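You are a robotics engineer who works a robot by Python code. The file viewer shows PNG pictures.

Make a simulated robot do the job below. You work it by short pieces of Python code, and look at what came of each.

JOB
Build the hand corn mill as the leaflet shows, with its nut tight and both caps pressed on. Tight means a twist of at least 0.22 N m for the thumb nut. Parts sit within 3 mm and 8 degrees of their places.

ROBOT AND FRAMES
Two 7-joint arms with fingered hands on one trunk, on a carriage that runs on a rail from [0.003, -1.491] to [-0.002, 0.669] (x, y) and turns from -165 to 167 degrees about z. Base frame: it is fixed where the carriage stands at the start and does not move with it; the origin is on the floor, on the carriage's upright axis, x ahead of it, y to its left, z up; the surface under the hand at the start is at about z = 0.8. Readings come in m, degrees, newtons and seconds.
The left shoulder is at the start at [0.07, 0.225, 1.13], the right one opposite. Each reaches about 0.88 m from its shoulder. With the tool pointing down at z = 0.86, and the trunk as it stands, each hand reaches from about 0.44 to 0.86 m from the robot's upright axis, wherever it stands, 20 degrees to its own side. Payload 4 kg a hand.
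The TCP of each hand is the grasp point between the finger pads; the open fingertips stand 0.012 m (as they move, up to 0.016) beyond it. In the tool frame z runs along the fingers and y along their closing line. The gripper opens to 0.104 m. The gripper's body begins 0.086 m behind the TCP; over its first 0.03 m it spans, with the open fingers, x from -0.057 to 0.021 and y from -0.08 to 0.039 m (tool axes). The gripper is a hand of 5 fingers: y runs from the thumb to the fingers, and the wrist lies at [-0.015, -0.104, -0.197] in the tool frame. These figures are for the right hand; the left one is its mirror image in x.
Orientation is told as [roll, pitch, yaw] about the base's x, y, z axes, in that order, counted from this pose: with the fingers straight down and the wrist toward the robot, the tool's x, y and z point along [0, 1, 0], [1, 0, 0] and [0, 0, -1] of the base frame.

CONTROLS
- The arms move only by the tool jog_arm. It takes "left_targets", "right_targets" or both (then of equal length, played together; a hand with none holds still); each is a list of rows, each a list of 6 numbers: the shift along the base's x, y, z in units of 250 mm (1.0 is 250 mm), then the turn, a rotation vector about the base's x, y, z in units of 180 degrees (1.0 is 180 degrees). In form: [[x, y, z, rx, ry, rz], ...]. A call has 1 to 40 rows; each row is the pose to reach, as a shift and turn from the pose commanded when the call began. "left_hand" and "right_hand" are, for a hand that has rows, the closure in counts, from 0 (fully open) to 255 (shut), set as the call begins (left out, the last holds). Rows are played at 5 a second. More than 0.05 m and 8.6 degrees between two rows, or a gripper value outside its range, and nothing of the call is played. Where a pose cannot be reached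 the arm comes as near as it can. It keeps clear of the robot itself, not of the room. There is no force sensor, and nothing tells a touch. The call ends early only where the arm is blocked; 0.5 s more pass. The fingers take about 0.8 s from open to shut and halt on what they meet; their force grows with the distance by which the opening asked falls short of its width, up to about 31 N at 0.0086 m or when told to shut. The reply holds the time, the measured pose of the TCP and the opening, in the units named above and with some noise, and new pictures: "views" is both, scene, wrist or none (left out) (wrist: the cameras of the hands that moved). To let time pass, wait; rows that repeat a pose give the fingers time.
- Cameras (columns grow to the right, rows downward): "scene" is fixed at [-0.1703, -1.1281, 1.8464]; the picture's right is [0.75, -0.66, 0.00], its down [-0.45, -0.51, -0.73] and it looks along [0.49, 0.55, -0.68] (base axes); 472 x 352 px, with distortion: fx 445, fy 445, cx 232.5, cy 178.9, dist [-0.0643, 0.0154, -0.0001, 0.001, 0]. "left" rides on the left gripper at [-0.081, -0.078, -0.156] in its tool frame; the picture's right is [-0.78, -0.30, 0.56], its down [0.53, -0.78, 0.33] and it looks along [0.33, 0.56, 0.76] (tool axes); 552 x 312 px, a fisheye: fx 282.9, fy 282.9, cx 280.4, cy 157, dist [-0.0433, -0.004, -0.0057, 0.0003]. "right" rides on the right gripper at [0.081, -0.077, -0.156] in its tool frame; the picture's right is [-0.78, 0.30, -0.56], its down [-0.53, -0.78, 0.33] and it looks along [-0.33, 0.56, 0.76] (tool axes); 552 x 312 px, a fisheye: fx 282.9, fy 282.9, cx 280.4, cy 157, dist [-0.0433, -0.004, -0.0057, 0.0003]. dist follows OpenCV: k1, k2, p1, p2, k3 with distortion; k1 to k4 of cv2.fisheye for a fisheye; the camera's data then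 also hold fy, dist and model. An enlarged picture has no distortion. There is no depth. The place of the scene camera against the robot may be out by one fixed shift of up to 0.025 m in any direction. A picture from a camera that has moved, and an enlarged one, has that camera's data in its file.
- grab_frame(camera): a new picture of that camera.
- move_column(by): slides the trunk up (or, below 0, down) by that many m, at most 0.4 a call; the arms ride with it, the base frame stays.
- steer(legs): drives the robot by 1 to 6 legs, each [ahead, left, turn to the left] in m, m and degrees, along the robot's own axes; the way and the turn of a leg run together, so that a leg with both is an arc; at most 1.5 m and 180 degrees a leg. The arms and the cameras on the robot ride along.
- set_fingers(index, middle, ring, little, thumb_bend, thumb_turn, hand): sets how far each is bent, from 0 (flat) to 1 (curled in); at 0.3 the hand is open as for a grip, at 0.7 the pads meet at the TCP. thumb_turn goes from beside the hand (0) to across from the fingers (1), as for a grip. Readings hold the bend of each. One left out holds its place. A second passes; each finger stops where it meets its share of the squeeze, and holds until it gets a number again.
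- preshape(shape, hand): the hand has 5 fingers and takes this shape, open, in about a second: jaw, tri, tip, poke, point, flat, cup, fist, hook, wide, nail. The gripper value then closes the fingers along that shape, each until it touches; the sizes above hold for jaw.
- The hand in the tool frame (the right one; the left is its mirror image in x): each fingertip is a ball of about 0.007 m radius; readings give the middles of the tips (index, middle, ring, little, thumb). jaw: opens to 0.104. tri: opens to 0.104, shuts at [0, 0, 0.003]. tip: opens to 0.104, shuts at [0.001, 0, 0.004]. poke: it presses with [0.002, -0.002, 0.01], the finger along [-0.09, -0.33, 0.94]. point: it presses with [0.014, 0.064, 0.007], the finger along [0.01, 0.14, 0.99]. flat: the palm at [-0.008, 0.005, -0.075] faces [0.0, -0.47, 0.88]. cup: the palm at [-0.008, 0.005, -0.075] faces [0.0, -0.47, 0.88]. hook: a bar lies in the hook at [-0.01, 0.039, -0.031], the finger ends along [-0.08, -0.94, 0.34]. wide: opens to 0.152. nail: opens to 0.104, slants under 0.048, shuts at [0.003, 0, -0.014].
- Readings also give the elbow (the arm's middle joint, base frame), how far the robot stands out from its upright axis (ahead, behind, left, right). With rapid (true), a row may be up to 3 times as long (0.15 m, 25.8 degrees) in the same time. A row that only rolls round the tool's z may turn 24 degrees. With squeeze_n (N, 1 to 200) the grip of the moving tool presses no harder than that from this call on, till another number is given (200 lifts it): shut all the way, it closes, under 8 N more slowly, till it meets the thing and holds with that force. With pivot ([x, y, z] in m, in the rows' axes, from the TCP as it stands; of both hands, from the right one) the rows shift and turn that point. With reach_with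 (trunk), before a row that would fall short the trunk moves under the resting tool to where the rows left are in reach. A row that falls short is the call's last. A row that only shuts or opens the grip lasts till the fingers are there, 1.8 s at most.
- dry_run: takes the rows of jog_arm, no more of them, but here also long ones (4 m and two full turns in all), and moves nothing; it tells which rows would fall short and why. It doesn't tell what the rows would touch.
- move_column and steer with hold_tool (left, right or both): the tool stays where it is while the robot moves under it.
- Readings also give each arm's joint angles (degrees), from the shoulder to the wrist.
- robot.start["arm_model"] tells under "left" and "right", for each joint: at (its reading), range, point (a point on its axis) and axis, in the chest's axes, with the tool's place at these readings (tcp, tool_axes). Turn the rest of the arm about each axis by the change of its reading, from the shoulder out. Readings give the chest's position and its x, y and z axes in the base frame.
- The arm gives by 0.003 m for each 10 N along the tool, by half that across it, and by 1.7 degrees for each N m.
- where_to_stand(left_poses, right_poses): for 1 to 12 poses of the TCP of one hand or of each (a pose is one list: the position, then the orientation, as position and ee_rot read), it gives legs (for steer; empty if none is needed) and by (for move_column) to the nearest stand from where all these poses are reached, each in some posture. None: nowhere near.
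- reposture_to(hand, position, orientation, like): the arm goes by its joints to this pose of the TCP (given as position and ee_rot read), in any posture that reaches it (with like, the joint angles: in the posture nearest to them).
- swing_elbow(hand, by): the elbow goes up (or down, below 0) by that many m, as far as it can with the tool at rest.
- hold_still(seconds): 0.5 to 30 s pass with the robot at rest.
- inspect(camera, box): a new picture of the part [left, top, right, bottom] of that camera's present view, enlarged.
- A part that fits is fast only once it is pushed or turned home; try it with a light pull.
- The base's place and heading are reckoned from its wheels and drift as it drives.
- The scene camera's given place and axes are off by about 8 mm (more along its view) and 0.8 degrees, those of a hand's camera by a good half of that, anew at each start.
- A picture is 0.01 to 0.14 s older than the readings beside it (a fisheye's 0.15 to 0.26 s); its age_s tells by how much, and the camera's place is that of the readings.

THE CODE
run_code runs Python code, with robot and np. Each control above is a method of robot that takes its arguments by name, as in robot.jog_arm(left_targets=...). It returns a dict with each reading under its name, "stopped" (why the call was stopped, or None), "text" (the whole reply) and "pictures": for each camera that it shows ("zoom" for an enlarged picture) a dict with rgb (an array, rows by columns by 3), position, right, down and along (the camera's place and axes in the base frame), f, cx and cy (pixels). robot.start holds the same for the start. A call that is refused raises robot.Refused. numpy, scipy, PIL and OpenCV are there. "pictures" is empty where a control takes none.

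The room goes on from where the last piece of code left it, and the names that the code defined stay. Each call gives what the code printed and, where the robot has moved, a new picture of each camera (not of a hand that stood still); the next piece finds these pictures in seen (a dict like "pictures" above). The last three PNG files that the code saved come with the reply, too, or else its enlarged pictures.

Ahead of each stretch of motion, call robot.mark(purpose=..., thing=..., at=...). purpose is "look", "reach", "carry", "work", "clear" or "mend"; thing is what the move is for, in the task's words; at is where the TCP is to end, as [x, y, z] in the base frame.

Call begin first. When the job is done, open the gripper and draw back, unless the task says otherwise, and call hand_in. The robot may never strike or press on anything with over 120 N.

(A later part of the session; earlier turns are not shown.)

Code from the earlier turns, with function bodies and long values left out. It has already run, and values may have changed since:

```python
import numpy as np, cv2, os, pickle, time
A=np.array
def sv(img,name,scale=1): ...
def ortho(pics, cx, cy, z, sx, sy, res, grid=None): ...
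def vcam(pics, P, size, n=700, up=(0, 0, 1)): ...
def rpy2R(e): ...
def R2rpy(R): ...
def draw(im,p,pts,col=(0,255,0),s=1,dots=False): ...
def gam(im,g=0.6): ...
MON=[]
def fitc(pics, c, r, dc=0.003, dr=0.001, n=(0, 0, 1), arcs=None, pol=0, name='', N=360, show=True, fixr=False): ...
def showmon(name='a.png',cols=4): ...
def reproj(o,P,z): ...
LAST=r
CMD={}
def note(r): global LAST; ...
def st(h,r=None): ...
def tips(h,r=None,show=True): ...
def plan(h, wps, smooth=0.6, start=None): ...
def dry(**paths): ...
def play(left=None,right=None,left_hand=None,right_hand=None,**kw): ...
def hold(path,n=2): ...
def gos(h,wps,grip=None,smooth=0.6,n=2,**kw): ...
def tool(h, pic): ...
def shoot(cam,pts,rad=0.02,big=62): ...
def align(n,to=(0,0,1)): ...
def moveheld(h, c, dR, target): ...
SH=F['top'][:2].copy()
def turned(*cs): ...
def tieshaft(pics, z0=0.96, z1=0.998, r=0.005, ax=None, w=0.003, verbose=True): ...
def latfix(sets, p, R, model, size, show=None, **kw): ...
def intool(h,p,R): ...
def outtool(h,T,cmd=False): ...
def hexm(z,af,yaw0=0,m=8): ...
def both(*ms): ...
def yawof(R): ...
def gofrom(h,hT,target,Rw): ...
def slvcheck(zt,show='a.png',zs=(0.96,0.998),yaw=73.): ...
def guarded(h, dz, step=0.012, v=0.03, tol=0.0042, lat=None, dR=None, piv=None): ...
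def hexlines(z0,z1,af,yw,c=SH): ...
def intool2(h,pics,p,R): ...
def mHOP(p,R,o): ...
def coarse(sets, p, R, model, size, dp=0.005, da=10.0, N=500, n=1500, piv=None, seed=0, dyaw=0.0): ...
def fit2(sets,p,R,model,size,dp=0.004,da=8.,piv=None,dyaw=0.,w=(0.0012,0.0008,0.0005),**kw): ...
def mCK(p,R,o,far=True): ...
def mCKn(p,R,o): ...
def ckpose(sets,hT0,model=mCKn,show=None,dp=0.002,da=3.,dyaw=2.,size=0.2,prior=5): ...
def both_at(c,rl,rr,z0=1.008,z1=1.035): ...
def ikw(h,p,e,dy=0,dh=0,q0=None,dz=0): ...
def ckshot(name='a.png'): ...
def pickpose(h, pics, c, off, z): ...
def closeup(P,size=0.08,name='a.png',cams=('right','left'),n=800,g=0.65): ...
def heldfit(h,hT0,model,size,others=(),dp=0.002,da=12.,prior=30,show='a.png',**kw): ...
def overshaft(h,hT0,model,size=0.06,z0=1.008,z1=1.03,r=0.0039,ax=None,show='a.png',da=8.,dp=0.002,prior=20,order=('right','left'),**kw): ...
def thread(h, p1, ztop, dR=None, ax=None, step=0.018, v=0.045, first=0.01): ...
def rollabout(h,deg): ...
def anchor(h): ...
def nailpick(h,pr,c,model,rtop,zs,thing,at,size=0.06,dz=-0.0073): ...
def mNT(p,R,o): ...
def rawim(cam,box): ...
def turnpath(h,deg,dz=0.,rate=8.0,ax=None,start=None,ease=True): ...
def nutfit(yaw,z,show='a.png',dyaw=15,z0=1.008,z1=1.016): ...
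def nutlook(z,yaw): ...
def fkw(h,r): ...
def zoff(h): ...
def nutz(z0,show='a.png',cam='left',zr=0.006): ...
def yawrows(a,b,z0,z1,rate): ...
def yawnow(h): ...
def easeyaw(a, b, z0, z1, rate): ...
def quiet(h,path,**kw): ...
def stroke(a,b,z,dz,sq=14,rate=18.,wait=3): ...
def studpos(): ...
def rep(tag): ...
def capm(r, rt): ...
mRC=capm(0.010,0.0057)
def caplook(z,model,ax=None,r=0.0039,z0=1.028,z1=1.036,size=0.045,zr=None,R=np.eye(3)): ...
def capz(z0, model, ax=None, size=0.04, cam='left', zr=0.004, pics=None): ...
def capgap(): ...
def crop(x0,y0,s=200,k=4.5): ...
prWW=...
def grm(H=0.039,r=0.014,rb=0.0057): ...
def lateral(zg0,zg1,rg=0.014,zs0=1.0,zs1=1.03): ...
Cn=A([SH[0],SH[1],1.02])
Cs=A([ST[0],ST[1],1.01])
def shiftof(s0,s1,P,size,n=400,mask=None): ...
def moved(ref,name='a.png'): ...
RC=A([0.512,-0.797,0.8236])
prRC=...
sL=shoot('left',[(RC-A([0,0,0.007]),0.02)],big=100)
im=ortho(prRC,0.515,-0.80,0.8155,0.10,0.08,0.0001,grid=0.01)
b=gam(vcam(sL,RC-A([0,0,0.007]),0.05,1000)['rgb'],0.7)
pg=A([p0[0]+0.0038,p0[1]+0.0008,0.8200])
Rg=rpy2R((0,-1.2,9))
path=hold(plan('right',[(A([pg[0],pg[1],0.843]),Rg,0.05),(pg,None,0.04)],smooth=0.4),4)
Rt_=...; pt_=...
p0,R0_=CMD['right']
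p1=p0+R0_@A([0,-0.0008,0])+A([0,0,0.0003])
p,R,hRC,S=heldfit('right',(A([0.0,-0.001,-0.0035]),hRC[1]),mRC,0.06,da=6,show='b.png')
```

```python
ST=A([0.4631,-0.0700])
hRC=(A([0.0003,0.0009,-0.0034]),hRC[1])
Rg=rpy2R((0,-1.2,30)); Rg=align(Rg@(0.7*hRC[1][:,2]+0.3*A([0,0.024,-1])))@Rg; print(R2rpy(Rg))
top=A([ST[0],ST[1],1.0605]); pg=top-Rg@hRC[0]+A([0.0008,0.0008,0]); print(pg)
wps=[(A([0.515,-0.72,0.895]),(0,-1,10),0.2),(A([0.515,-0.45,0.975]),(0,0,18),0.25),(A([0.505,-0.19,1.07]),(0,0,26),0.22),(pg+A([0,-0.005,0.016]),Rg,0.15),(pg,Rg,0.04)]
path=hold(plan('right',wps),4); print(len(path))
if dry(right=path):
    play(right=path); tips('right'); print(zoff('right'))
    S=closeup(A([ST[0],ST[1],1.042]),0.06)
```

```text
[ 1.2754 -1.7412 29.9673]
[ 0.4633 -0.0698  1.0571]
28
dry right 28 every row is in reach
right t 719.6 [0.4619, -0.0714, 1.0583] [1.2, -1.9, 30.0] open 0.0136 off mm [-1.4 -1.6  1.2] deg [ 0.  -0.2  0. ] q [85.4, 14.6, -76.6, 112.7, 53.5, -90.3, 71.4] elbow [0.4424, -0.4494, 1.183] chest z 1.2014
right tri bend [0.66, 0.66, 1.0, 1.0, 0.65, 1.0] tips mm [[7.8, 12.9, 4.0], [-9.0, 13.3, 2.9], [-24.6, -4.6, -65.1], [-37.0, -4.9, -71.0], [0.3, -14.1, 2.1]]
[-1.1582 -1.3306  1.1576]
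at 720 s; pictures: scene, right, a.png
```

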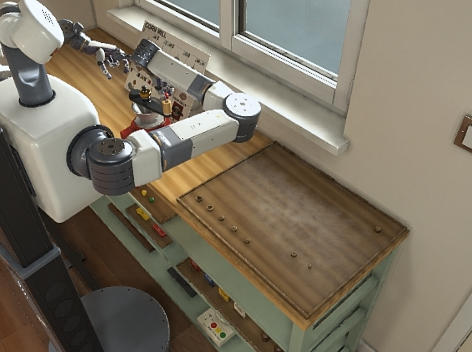

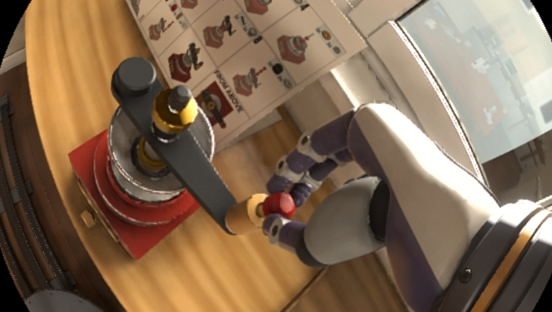

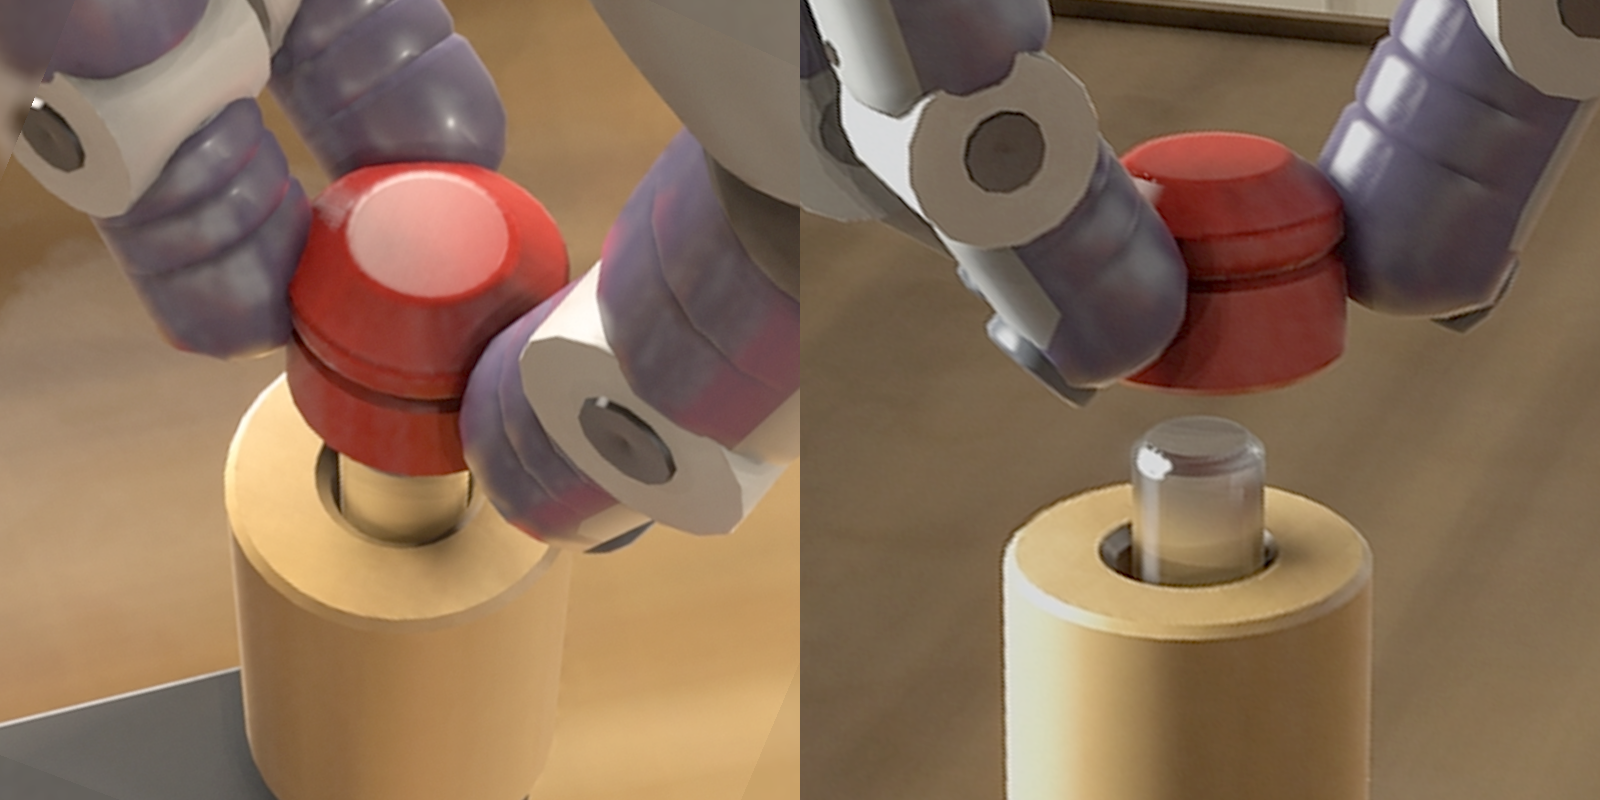

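```python
mRC=capm(0.0101,0.0058)
def capover(z0=1.031,z1=1.0365):
    MON.clear(); c=outtool('right',hRC)[0]
    raw={k:shoot(k,[(A([ST[0],ST[1],1.045]),0.028)],big=100) for k in ('right','left')}
    S=[tieshaft(raw['right'],1.022,1.028,r=0.005,ax=ST),tieshaft(raw['left'],z0,z1,r=0.005,ax=ST)]; showmon('b.png')
    pt_,Rt_=tool('right',S[0][0])
    p,R=fit2(S,pt_+Rt_@hRC[0],Rt_@hRC[1],mRC,0.05,dp=0.002,da=4,prior=8,show='a.png',camsig=0.0012)
    lat=[]
    print('from axis',((p[:2]-ST)*1000).round(2),'z',p[2].round(4),'axis',R[:,2].round(3)); return p,R,S
p,R,S=capover()
```

```text
shaft seen -0.5 mm along [0.21 0.98 0.  ]
shaft seen 0.1 mm along [0.96 0.28 0.  ]
coarse [ 0.4639 -0.0718  1.0608] [ 0.054 -0.029  0.998] score 0.862
efit p [ 0.4639 -0.0718  1.0609] rpy [ 3.2  2.6 21.1] axis [ 0.062 -0.036  0.997] sd [0.4 0.1 0.5] [0.3 0.3 0.1] cam shift mm [[0.7, 0.1]] n 264
from axis [ 0.81 -1.79] z 1.0609 axis [ 0.062 -0.036  0.997]
at 720 s; pictures: b.png, a.png
```

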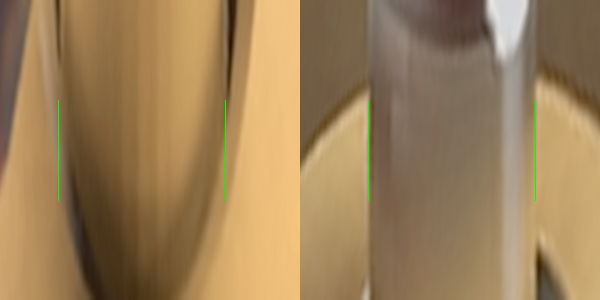

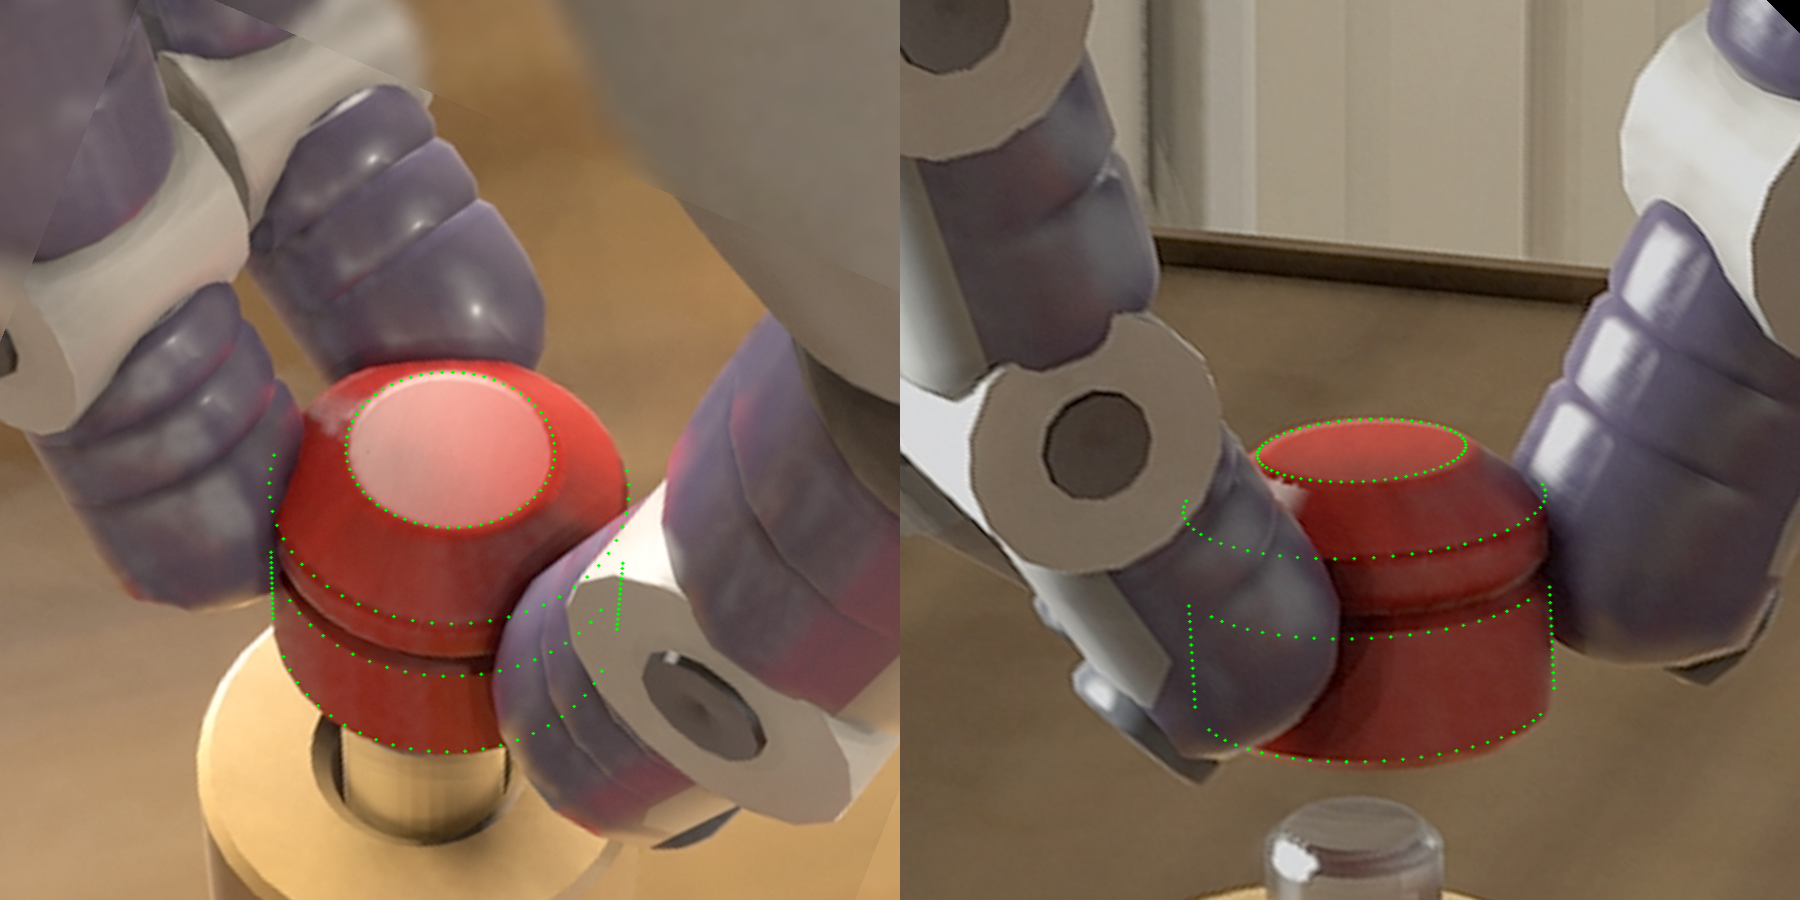

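```python
ax=R[:,2]*0.9+A([0,0,0.1]); b=p-0.015*R[:,2]+A([-0.0006,0.0001,0])
pt,Rt=moveheld('right',b,align(ax),[ST[0],ST[1],b[2]-0.003]); print(pt,R2rpy(Rt))
path=hold(plan('right',[(pt,Rt,0.01,8.)],smooth=0.2),4); quiet('right',path); st('right'); tips('right')
hRC=intool2('right',S[0],p,R)
p,R,S=capover(); print('bottom off',((p-0.015*R[:,2])[:2]-ST)*1000)
```

```text
[ 0.4634 -0.0683  1.0541] [-1.9456 -3.6042 30.1175]
right t 721.4 [0.462, -0.0695, 1.0544] [-1.6, -3.5, 30.0] open 0.0137 off mm [-1.4 -1.2  0.3] deg [ 0.2  0.3 -0.1] q [86.1, 13.3, -78.4, 113.0, 51.0, -91.7, 71.9] elbow [0.4412, -0.4436, 1.1862] chest z 1.2014
right tri bend [0.66, 0.65, 1.0, 1.0, 0.65, 1.0] tips mm [[7.8, 12.9, 4.0], [-7.9, 13.5, 4.2], [-24.6, -4.6, -65.1], [-37.0, -4.9, -71.0], [-1.3, -13.8, 2.0]]
shaft seen 0.3 mm along [0.25 0.97 0.  ]
shaft seen 0.05 mm along [0.96 0.28 0.  ]
coarse [ 0.467  -0.0708  1.057 ] [ 0.032 -0.015  0.999] score 0.723
efit p [ 0.4665 -0.0707  1.0577] rpy [ 1.8  1.8 21.1] axis [ 0.041 -0.018  0.999] sd [0.4 0.1 0.6] [0.3 0.5 0.1] cam shift mm [[0.1, 0.6]] n 211
from axis [ 3.38 -0.71] z 1.0577 axis [ 0.041 -0.018  0.999]
bottom off [ 2.7593 -0.4457]
at 721 s; pictures: scene, right, b.png, a.png
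```

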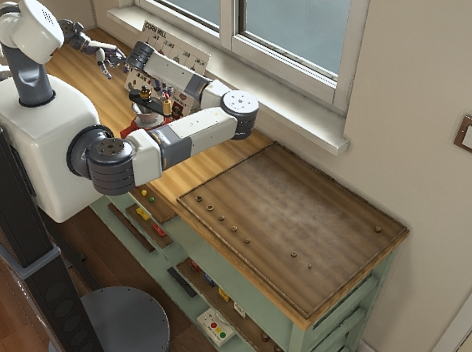

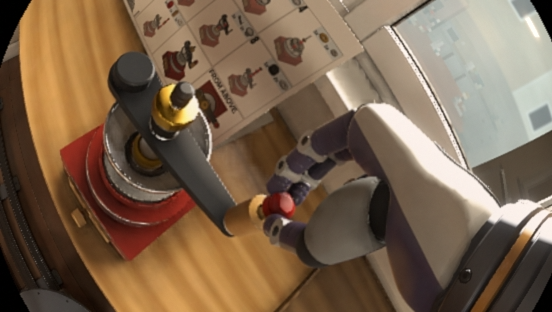

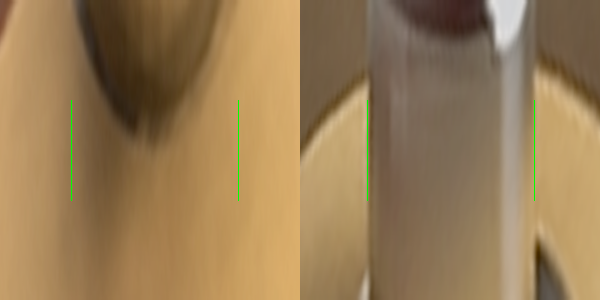

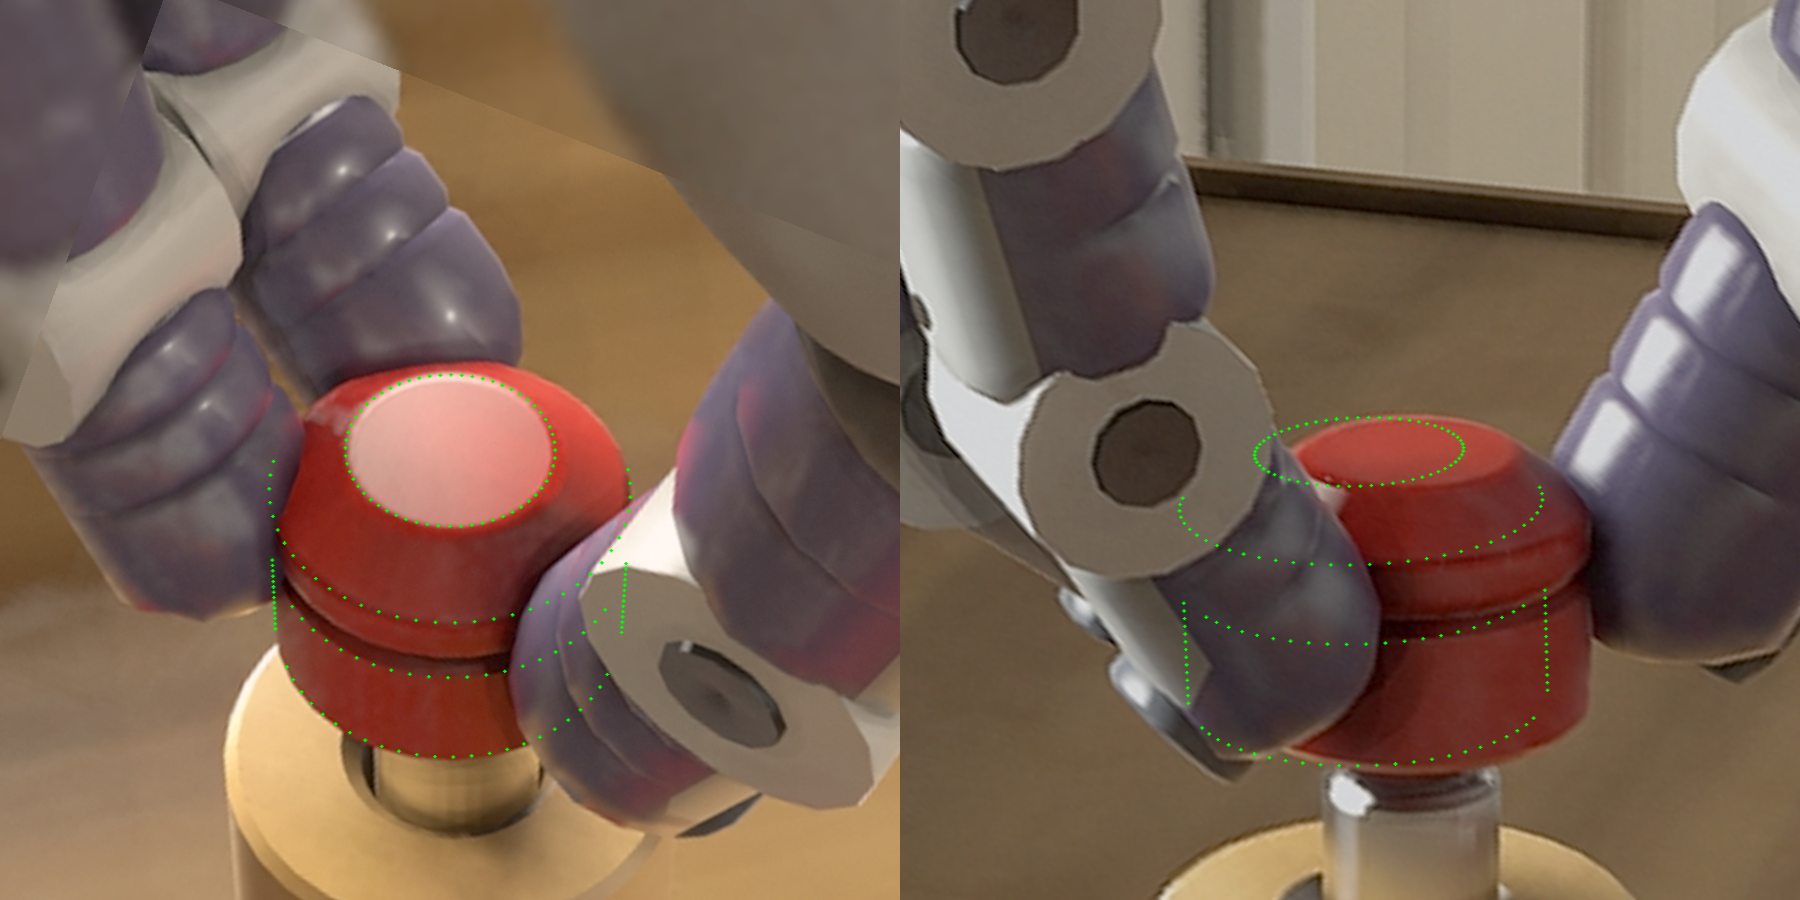

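```python
p0,R0_=CMD['right']
robot.mark(purpose='work',thing='red cap',at=[float(p0[0]),float(p0[1]),float(p0[2]-0.013)])
path=hold(plan('right',[(p0+A([0,-0.0003,-0.0075]),None,0.012)],smooth=0.2),3); quiet('right',path); st('right'); tips('right'); print(zoff('right'))
S=closeup(A([ST[0],ST[1],1.04]),0.06)
```

```text
right t 723.1 [0.464, -0.07, 1.0491] [-1.6, -3.5, 30.0] open 0.0139 off mm [ 0.6 -1.4  2.5] deg [ 0.2  0.3 -0.1] q [85.4, 13.5, -79.1, 113.1, 50.1, -91.3, 72.1] elbow [0.4399, -0.4427, 1.1796] chest z 1.2014
right tri bend [0.66, 0.66, 1.0, 1.0, 0.65, 1.0] tips mm [[7.8, 12.9, 4.0], [-9.4, 13.6, 3.4], [-24.6, -4.6, -65.1], [-37.0, -4.9, -71.0], [-0.5, -14.1, 3.5]]
[ 0.4658 -1.3405  1.5668]
at 723 s; pictures: scene, right, a.png
```

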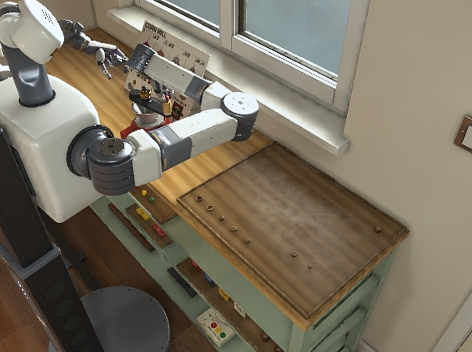

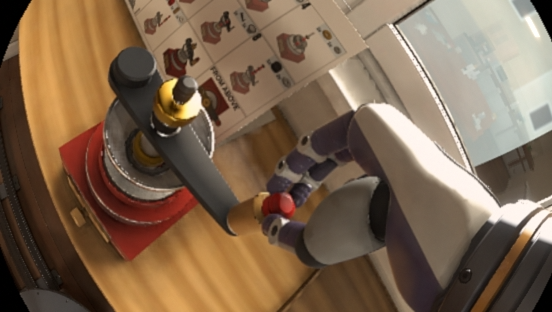

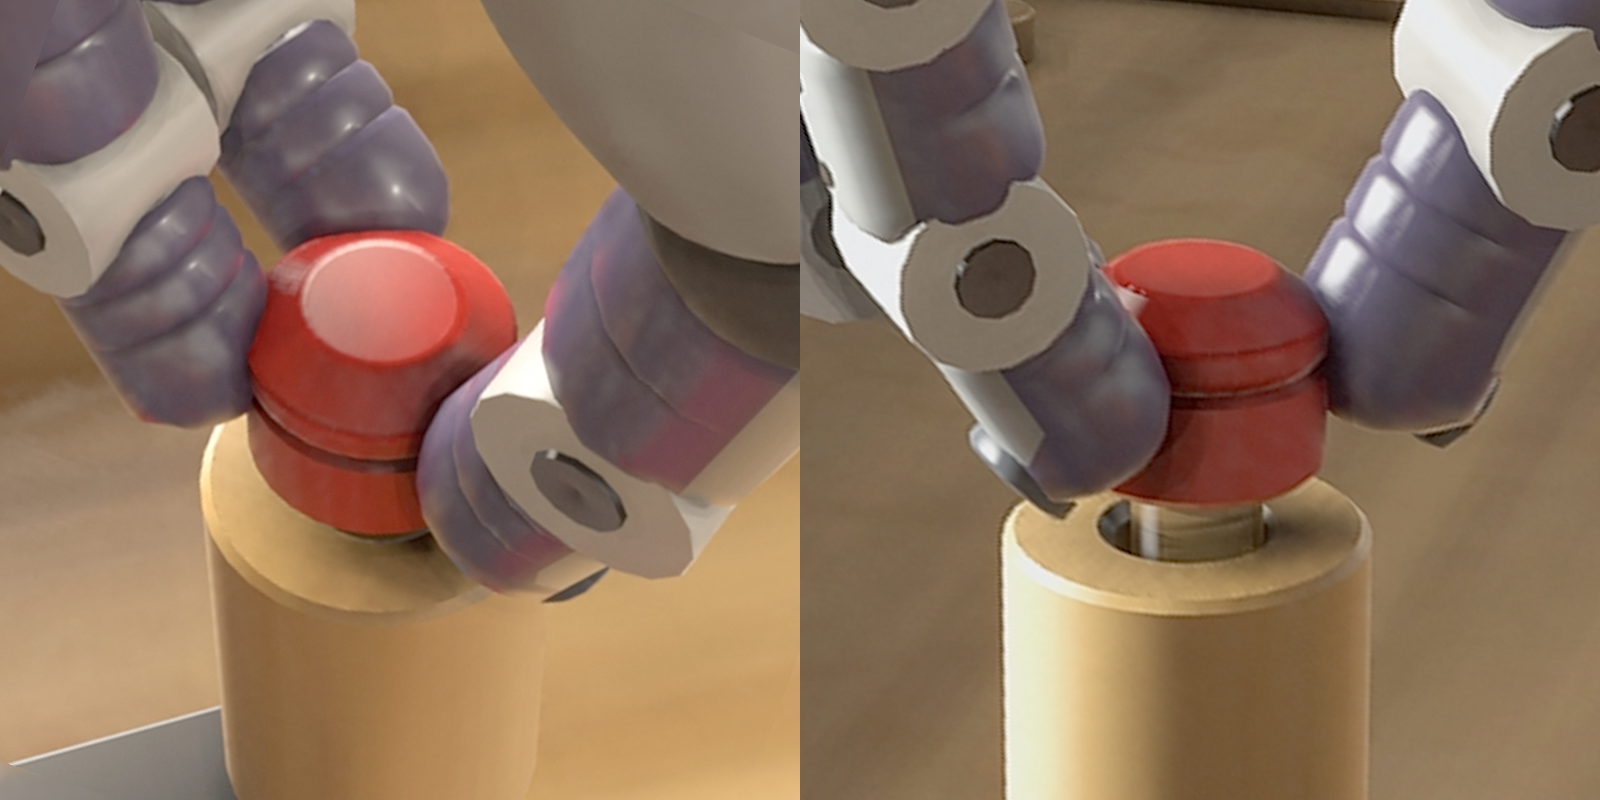

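```python
def gripgap(z0=1.046,zr=0.006):
    # the red cap's height over the wooden grip, both fitted in the same left picture
    s=shoot('left',[(A([ST[0],ST[1],1.025]),0.035)],big=100)
    m=turned((-0.0007,0.014,(-100,100)),('side',-0.037,-0.003,0.014,0.014),(-0.0385,0.014,(-70,70)))
    p,R=fit2([s],A([ST[0],ST[1],1.029]),np.eye(3),m,0.075,dp=0.003,da=0.05,prior=0.05,verbose=False); p=reproj(s[0]['position'],p,1.029)
    d=p-A([ST[0],ST[1],1.029]); o=A(s[0]['position']); e=np.cross(p-o,[0,0,1.]); e/=np.linalg.norm(e)
    s=[{**q,'position':A(q['position'])-d} for q in s]
    z,im=capz(z0,mRC,ax=ST,pics=s,zr=zr,size=0.05)
    v=vcam(s,A([ST[0],ST[1],z0-0.012]),0.05,800)
    for C in m(A([ST[0],ST[1],1.029]),np.eye(3),v['position']): draw(im,v,C,dots=True)
    print('cap top over grip top mm',round((z-1.029)*1000,2)); return z,im
z,im0=gripgap(1.051)
p0,R0_=CMD['right']
path=hold(plan('right',[(p0+A([0,0,-0.0072]),None,0.010)],smooth=0.2),3); quiet('right',path); st('right'); tips('right'); print(zoff('right'))
z,im=gripgap(1.046); sv(np.hstack([im0,im]),'a.png')
```

```text
coarse [ 0.4635 -0.068   1.0305] [-0.001  0.     1.   ] score 0.624
cap top 1.0503 side 0.3 score 0.33
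cap top over grip top mm 21.25
right t 724.8 [0.4622, -0.07, 1.0423] [-1.6, -3.6, 30.0] open 0.0136 off mm [-1.2 -1.4  2.9] deg [ 0.3  0.2 -0.1] q [84.7, 13.5, -79.6, 113.3, 49.1, -91.0, 72.4] elbow [0.4415, -0.4432, 1.173] chest z 1.2014
right tri bend [0.66, 0.65, 1.0, 1.0, 0.65, 1.0] tips mm [[8.0, 11.9, 3.9], [-8.9, 12.5, 3.8], [-24.6, -4.6, -65.1], [-37.0, -4.9, -71.0], [-0.7, -13.7, 1.7]]
[-0.8248 -1.085   2.3743]
coarse [ 0.4631 -0.0693  1.0301] [-0.001 -0.     1.   ] score 0.612
cap top 1.0449 side 0.5 score 0.37
cap top over grip top mm 15.95
at 725 s; pictures: scene, right, a.png
```

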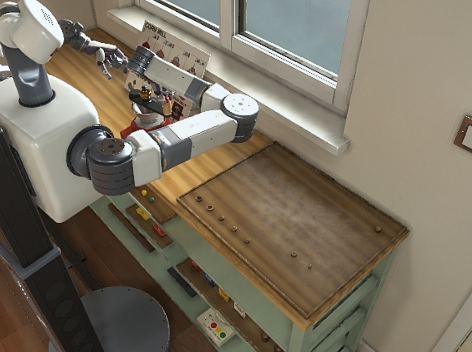

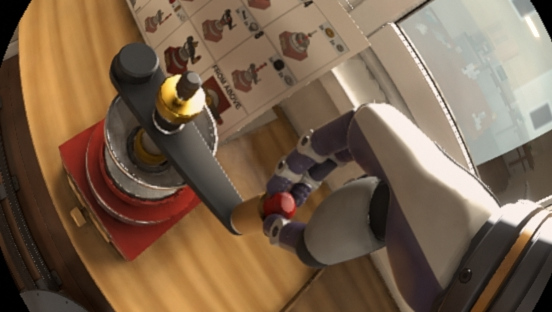

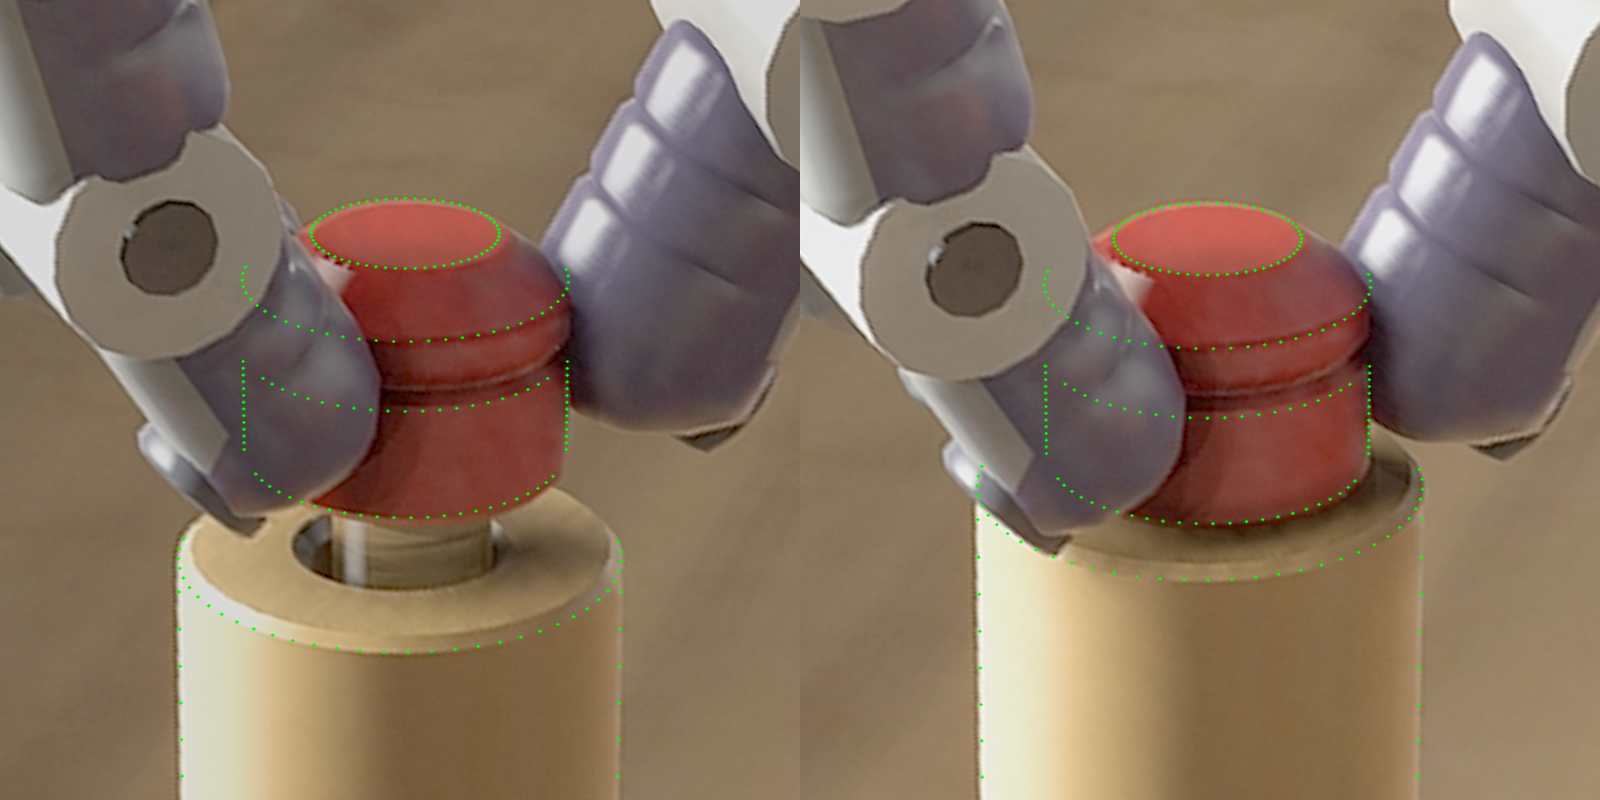

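```python
p0,R0_=CMD['right']
path=hold(plan('right',[(p0+A([0,0,-0.0025]),None,0.008)],smooth=0.2),3); quiet('right',path); st('right'); tips('right'); print(zoff('right'))
z,im0=gripgap(1.045); sv(im0,'a.png')
```

```text
right t 726.1 [0.4636, -0.0698, 1.0398] [-1.7, -3.6, 30.0] open 0.0137 off mm [ 0.2 -1.2  2.9] deg [ 0.2  0.1 -0.1] q [84.5, 13.5, -79.7, 113.1, 48.8, -90.8, 72.3] elbow [0.439, -0.4432, 1.171] chest z 1.2014
right tri bend [0.67, 0.66, 1.0, 1.0, 0.65, 1.0] tips mm [[7.4, 11.7, 1.6], [-8.9, 12.5, 3.8], [-24.6, -4.6, -65.1], [-37.0, -4.9, -71.0], [-0.7, -13.7, 1.7]]
[ 0.2856 -1.4407  2.9961]
coarse [ 0.465  -0.0704  1.0292] [ 0.    -0.001  1.   ] score 0.614
cap top 1.0449 side 0.3 score 0.34
cap top over grip top mm 15.95
at 726 s; pictures: scene, a.png
```

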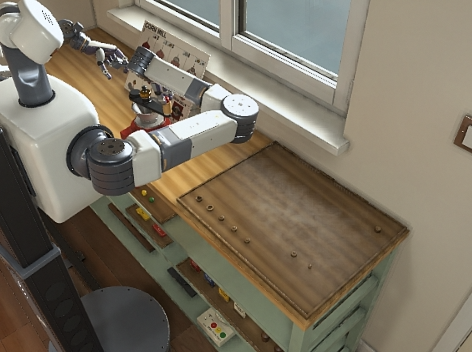

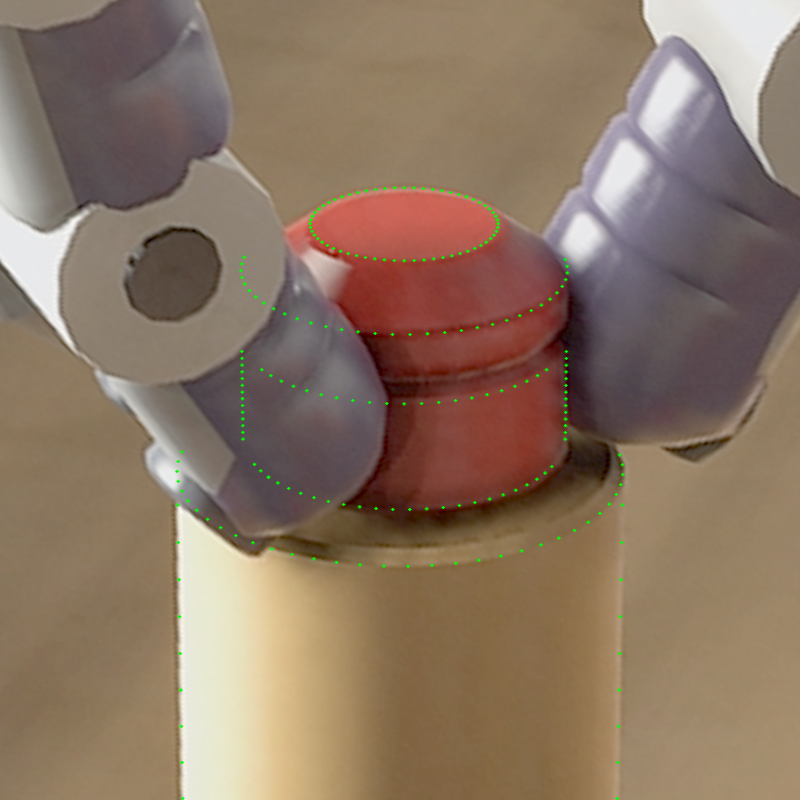

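```python
p0,R0_=CMD['right']
path=[(p0+A([0,0,0.002]),R0_)]*2+hold(plan('right',[(p0+A([0,0,0.0085]),None,0.008)],smooth=0.2,start=(p0+A([0,0,0.002]),R0_)),3); quiet('right',path,right_hand=255,squeeze_n=3); st('right'); tips('right'); print(zoff('right'))
z,im0=gripgap(1.046); sv(im0,'a.png')
```

```text
right t 728.4 [0.4648, -0.0694, 1.0464] [-1.7, -3.5, 29.9] open 0.0145 off mm [ 1.4 -0.8  1. ] deg [ 0.2  0.2 -0.2] q [85.0, 13.4, -79.0, 113.2, 49.7, -91.4, 72.0] elbow [0.4416, -0.4436, 1.1755] chest z 1.2026
right tri bend [0.66, 0.65, 0.99, 1.0, 0.64, 1.0] tips mm [[9.2, 13.1, 2.3], [-8.7, 14.0, 3.4], [-25.0, -5.4, -61.0], [-35.5, -7.2, -66.6], [-0.3, -15.3, 3.0]]
[-0.1203 -1.4285  1.3229]
coarse [ 0.4644 -0.0682  1.0308] [-0.     0.001  1.   ] score 0.625
cap top 1.0489 side 0.9 score 0.32
cap top over grip top mm 19.9
at 728 s; pictures: scene, right, a.png
```

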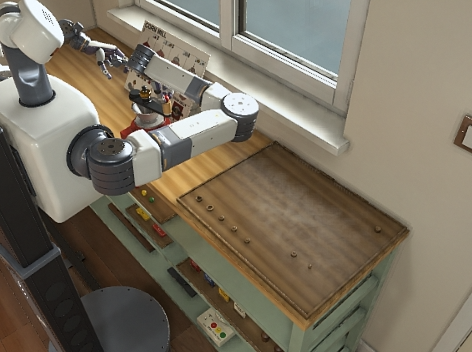

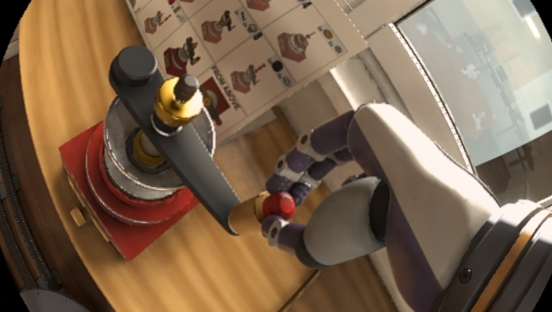

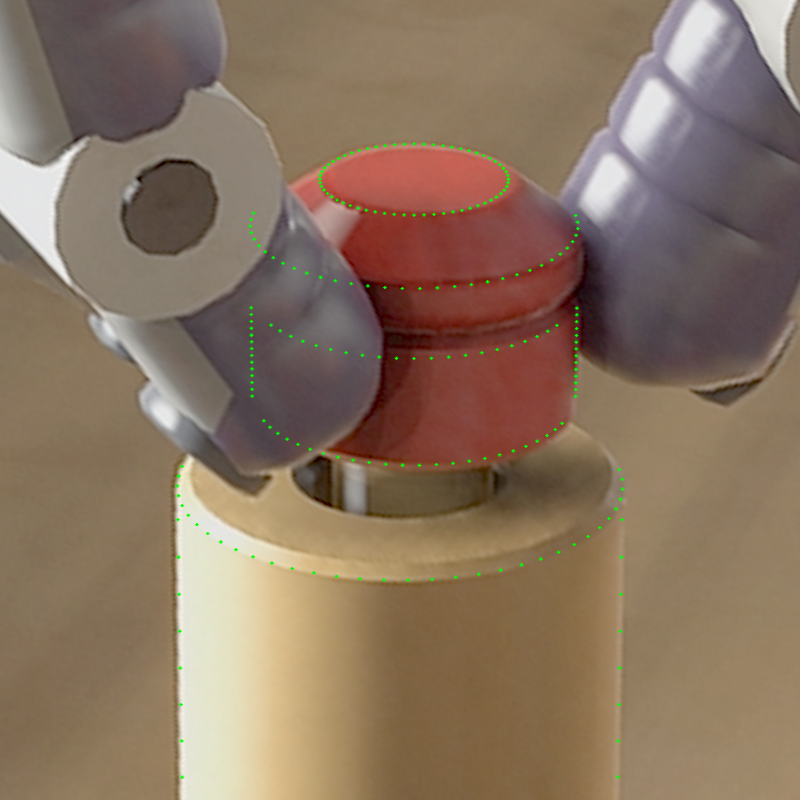

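```python
p0,R0_=CMD['right']
robot.mark(purpose='work',thing='red cap',at=[float(ST[0]),float(ST[1]),1.052])
quiet('right',hold(plan('right',[(p0+A([-0.0005,0,-0.0055]),None,0.015)],smooth=0.2),1))
p1=CMD['right'][0]; Rp=rpy2R((0,0,30)); PK=A([0.002,0.0004,0.0033])
up=A([ST[0],ST[1],1.068])-Rp@PK+A([0,0.001,0])
path=[(p1,R0_)]*2+hold(plan('right',[(p1+A([0,0,0.018]),None,0.06),(up,Rp,0.06)],smooth=0.4),1)
play(right=path,right_hand=170,squeeze_n=200)
r=note(robot.preshape(shape='poke',hand='right')); st('right'); tips('right'); print(zoff('right'))
z,im0=gripgap(1.0455); sv(im0,'b.png')
S=closeup(A([ST[0],ST[1],1.055]),0.07)
```

```text
right t 732.1 [0.4639, -0.0728, 1.0721] [0.2, -0.3, 30.1] open 0.0355 off mm [ 0.1 -1.9  0.8] deg [ 0.3 -0.2  0.1] q [87.3, 13.6, -75.3, 110.8, 56.7, -92.2, 69.8] elbow [0.4385, -0.4429, 1.1911] chest z 1.2007
right t 733.7 [0.4639, -0.0727, 1.0721] [0.2, -0.5, 29.9] open 0.0003 off mm [ 0.1 -1.8  0.8] deg [ 0.4 -0.3 -0.1] q [87.3, 13.6, -75.3, 110.8, 56.6, -92.2, 69.8] elbow [0.4403, -0.4445, 1.1925] chest z 1.2007
right poke bend [0.69, 0.9, 0.92, 0.93, 1.0, 0.95] tips mm [[1.9, 5.4, 3.8], [-9.0, -2.9, -42.1], [-24.7, -6.7, -51.0], [-37.1, -7.0, -56.5], [10.2, 0.2, -38.3]]
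[ 0.408  -2.3129  0.986 ]
coarse [ 0.4642 -0.0673  1.0316] [ 0. -0.  1.] score 0.722
cap top 1.0452 side 1.1 score 0.48
cap top over grip top mm 16.15
at 734 s; pictures: scene, right, b.png, a.png
```

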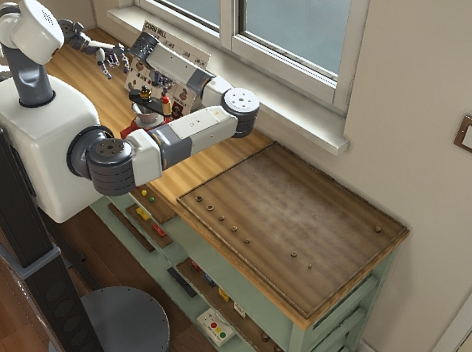

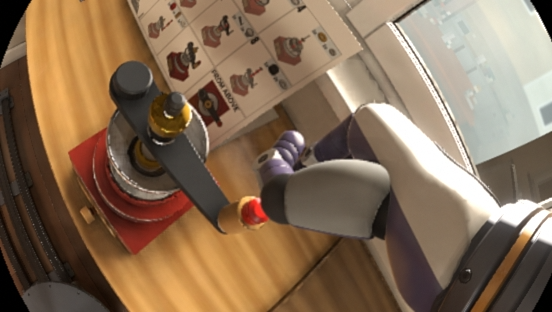

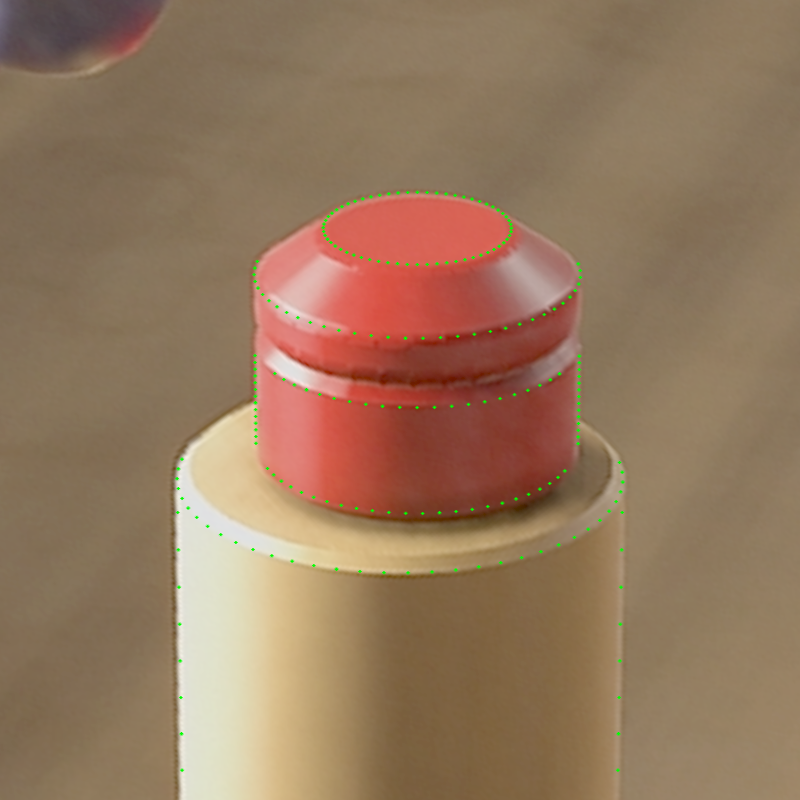

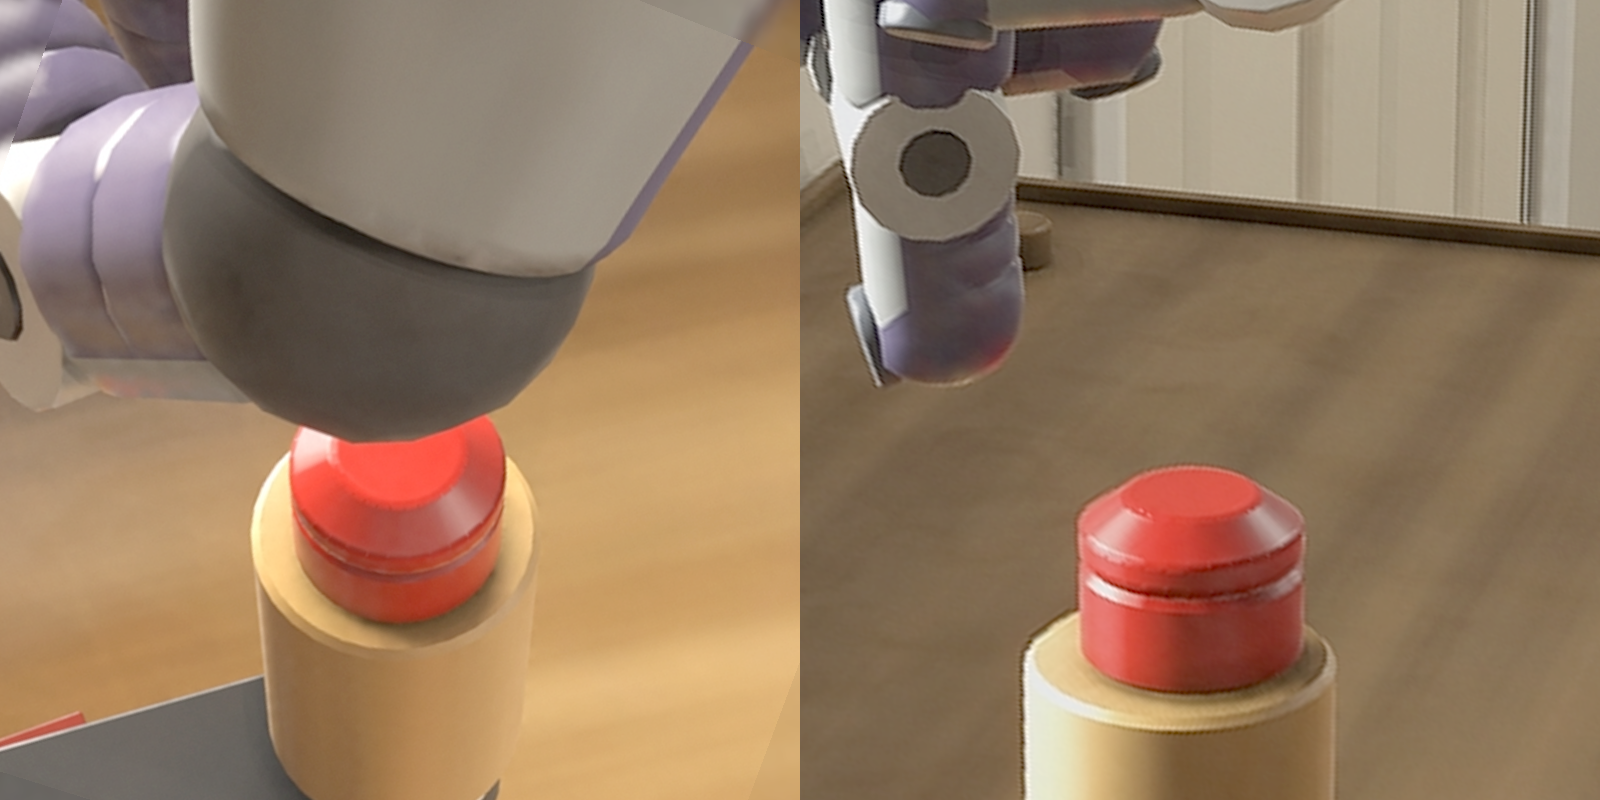

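```python
p0,R0_=CMD['right']
path=[(p0,R0_)]*2+hold(plan('right',[(p0+A([0,0.0004,-0.0135]),None,0.03)],smooth=0.2),3); quiet('right',path); st('right'); tips('right'); print(zoff('right'))
refP=shoot('left',[(Cn,0.035),(Cs+A([0,0,0.02]),0.04),(A([SH[0],SH[1],0.87]),0.09)],big=100)
S=closeup(A([ST[0],ST[1],1.05]),0.07)
```

```text
right t 735.6 [0.4645, -0.0725, 1.0578] [0.2, -0.4, 29.9] open 0.0003 off mm [ 0.7 -2.   0. ] deg [ 0.4 -0.2 -0.1] q [85.9, 14.0, -76.5, 111.2, 54.9, -91.3, 70.1] elbow [0.439, -0.4455, 1.1834] chest z 1.2007
right poke bend [0.71, 0.93, 0.95, 0.96, 1.0, 1.0] tips mm [[3.1, 1.2, 3.1], [-8.9, -4.3, -47.4], [-26.0, -7.2, -55.3], [-37.5, -8.8, -61.8], [6.2, -2.9, -41.3]]
[ 1.367  -3.0211  0.0378]
at 736 s; pictures: scene, right, a.png
```

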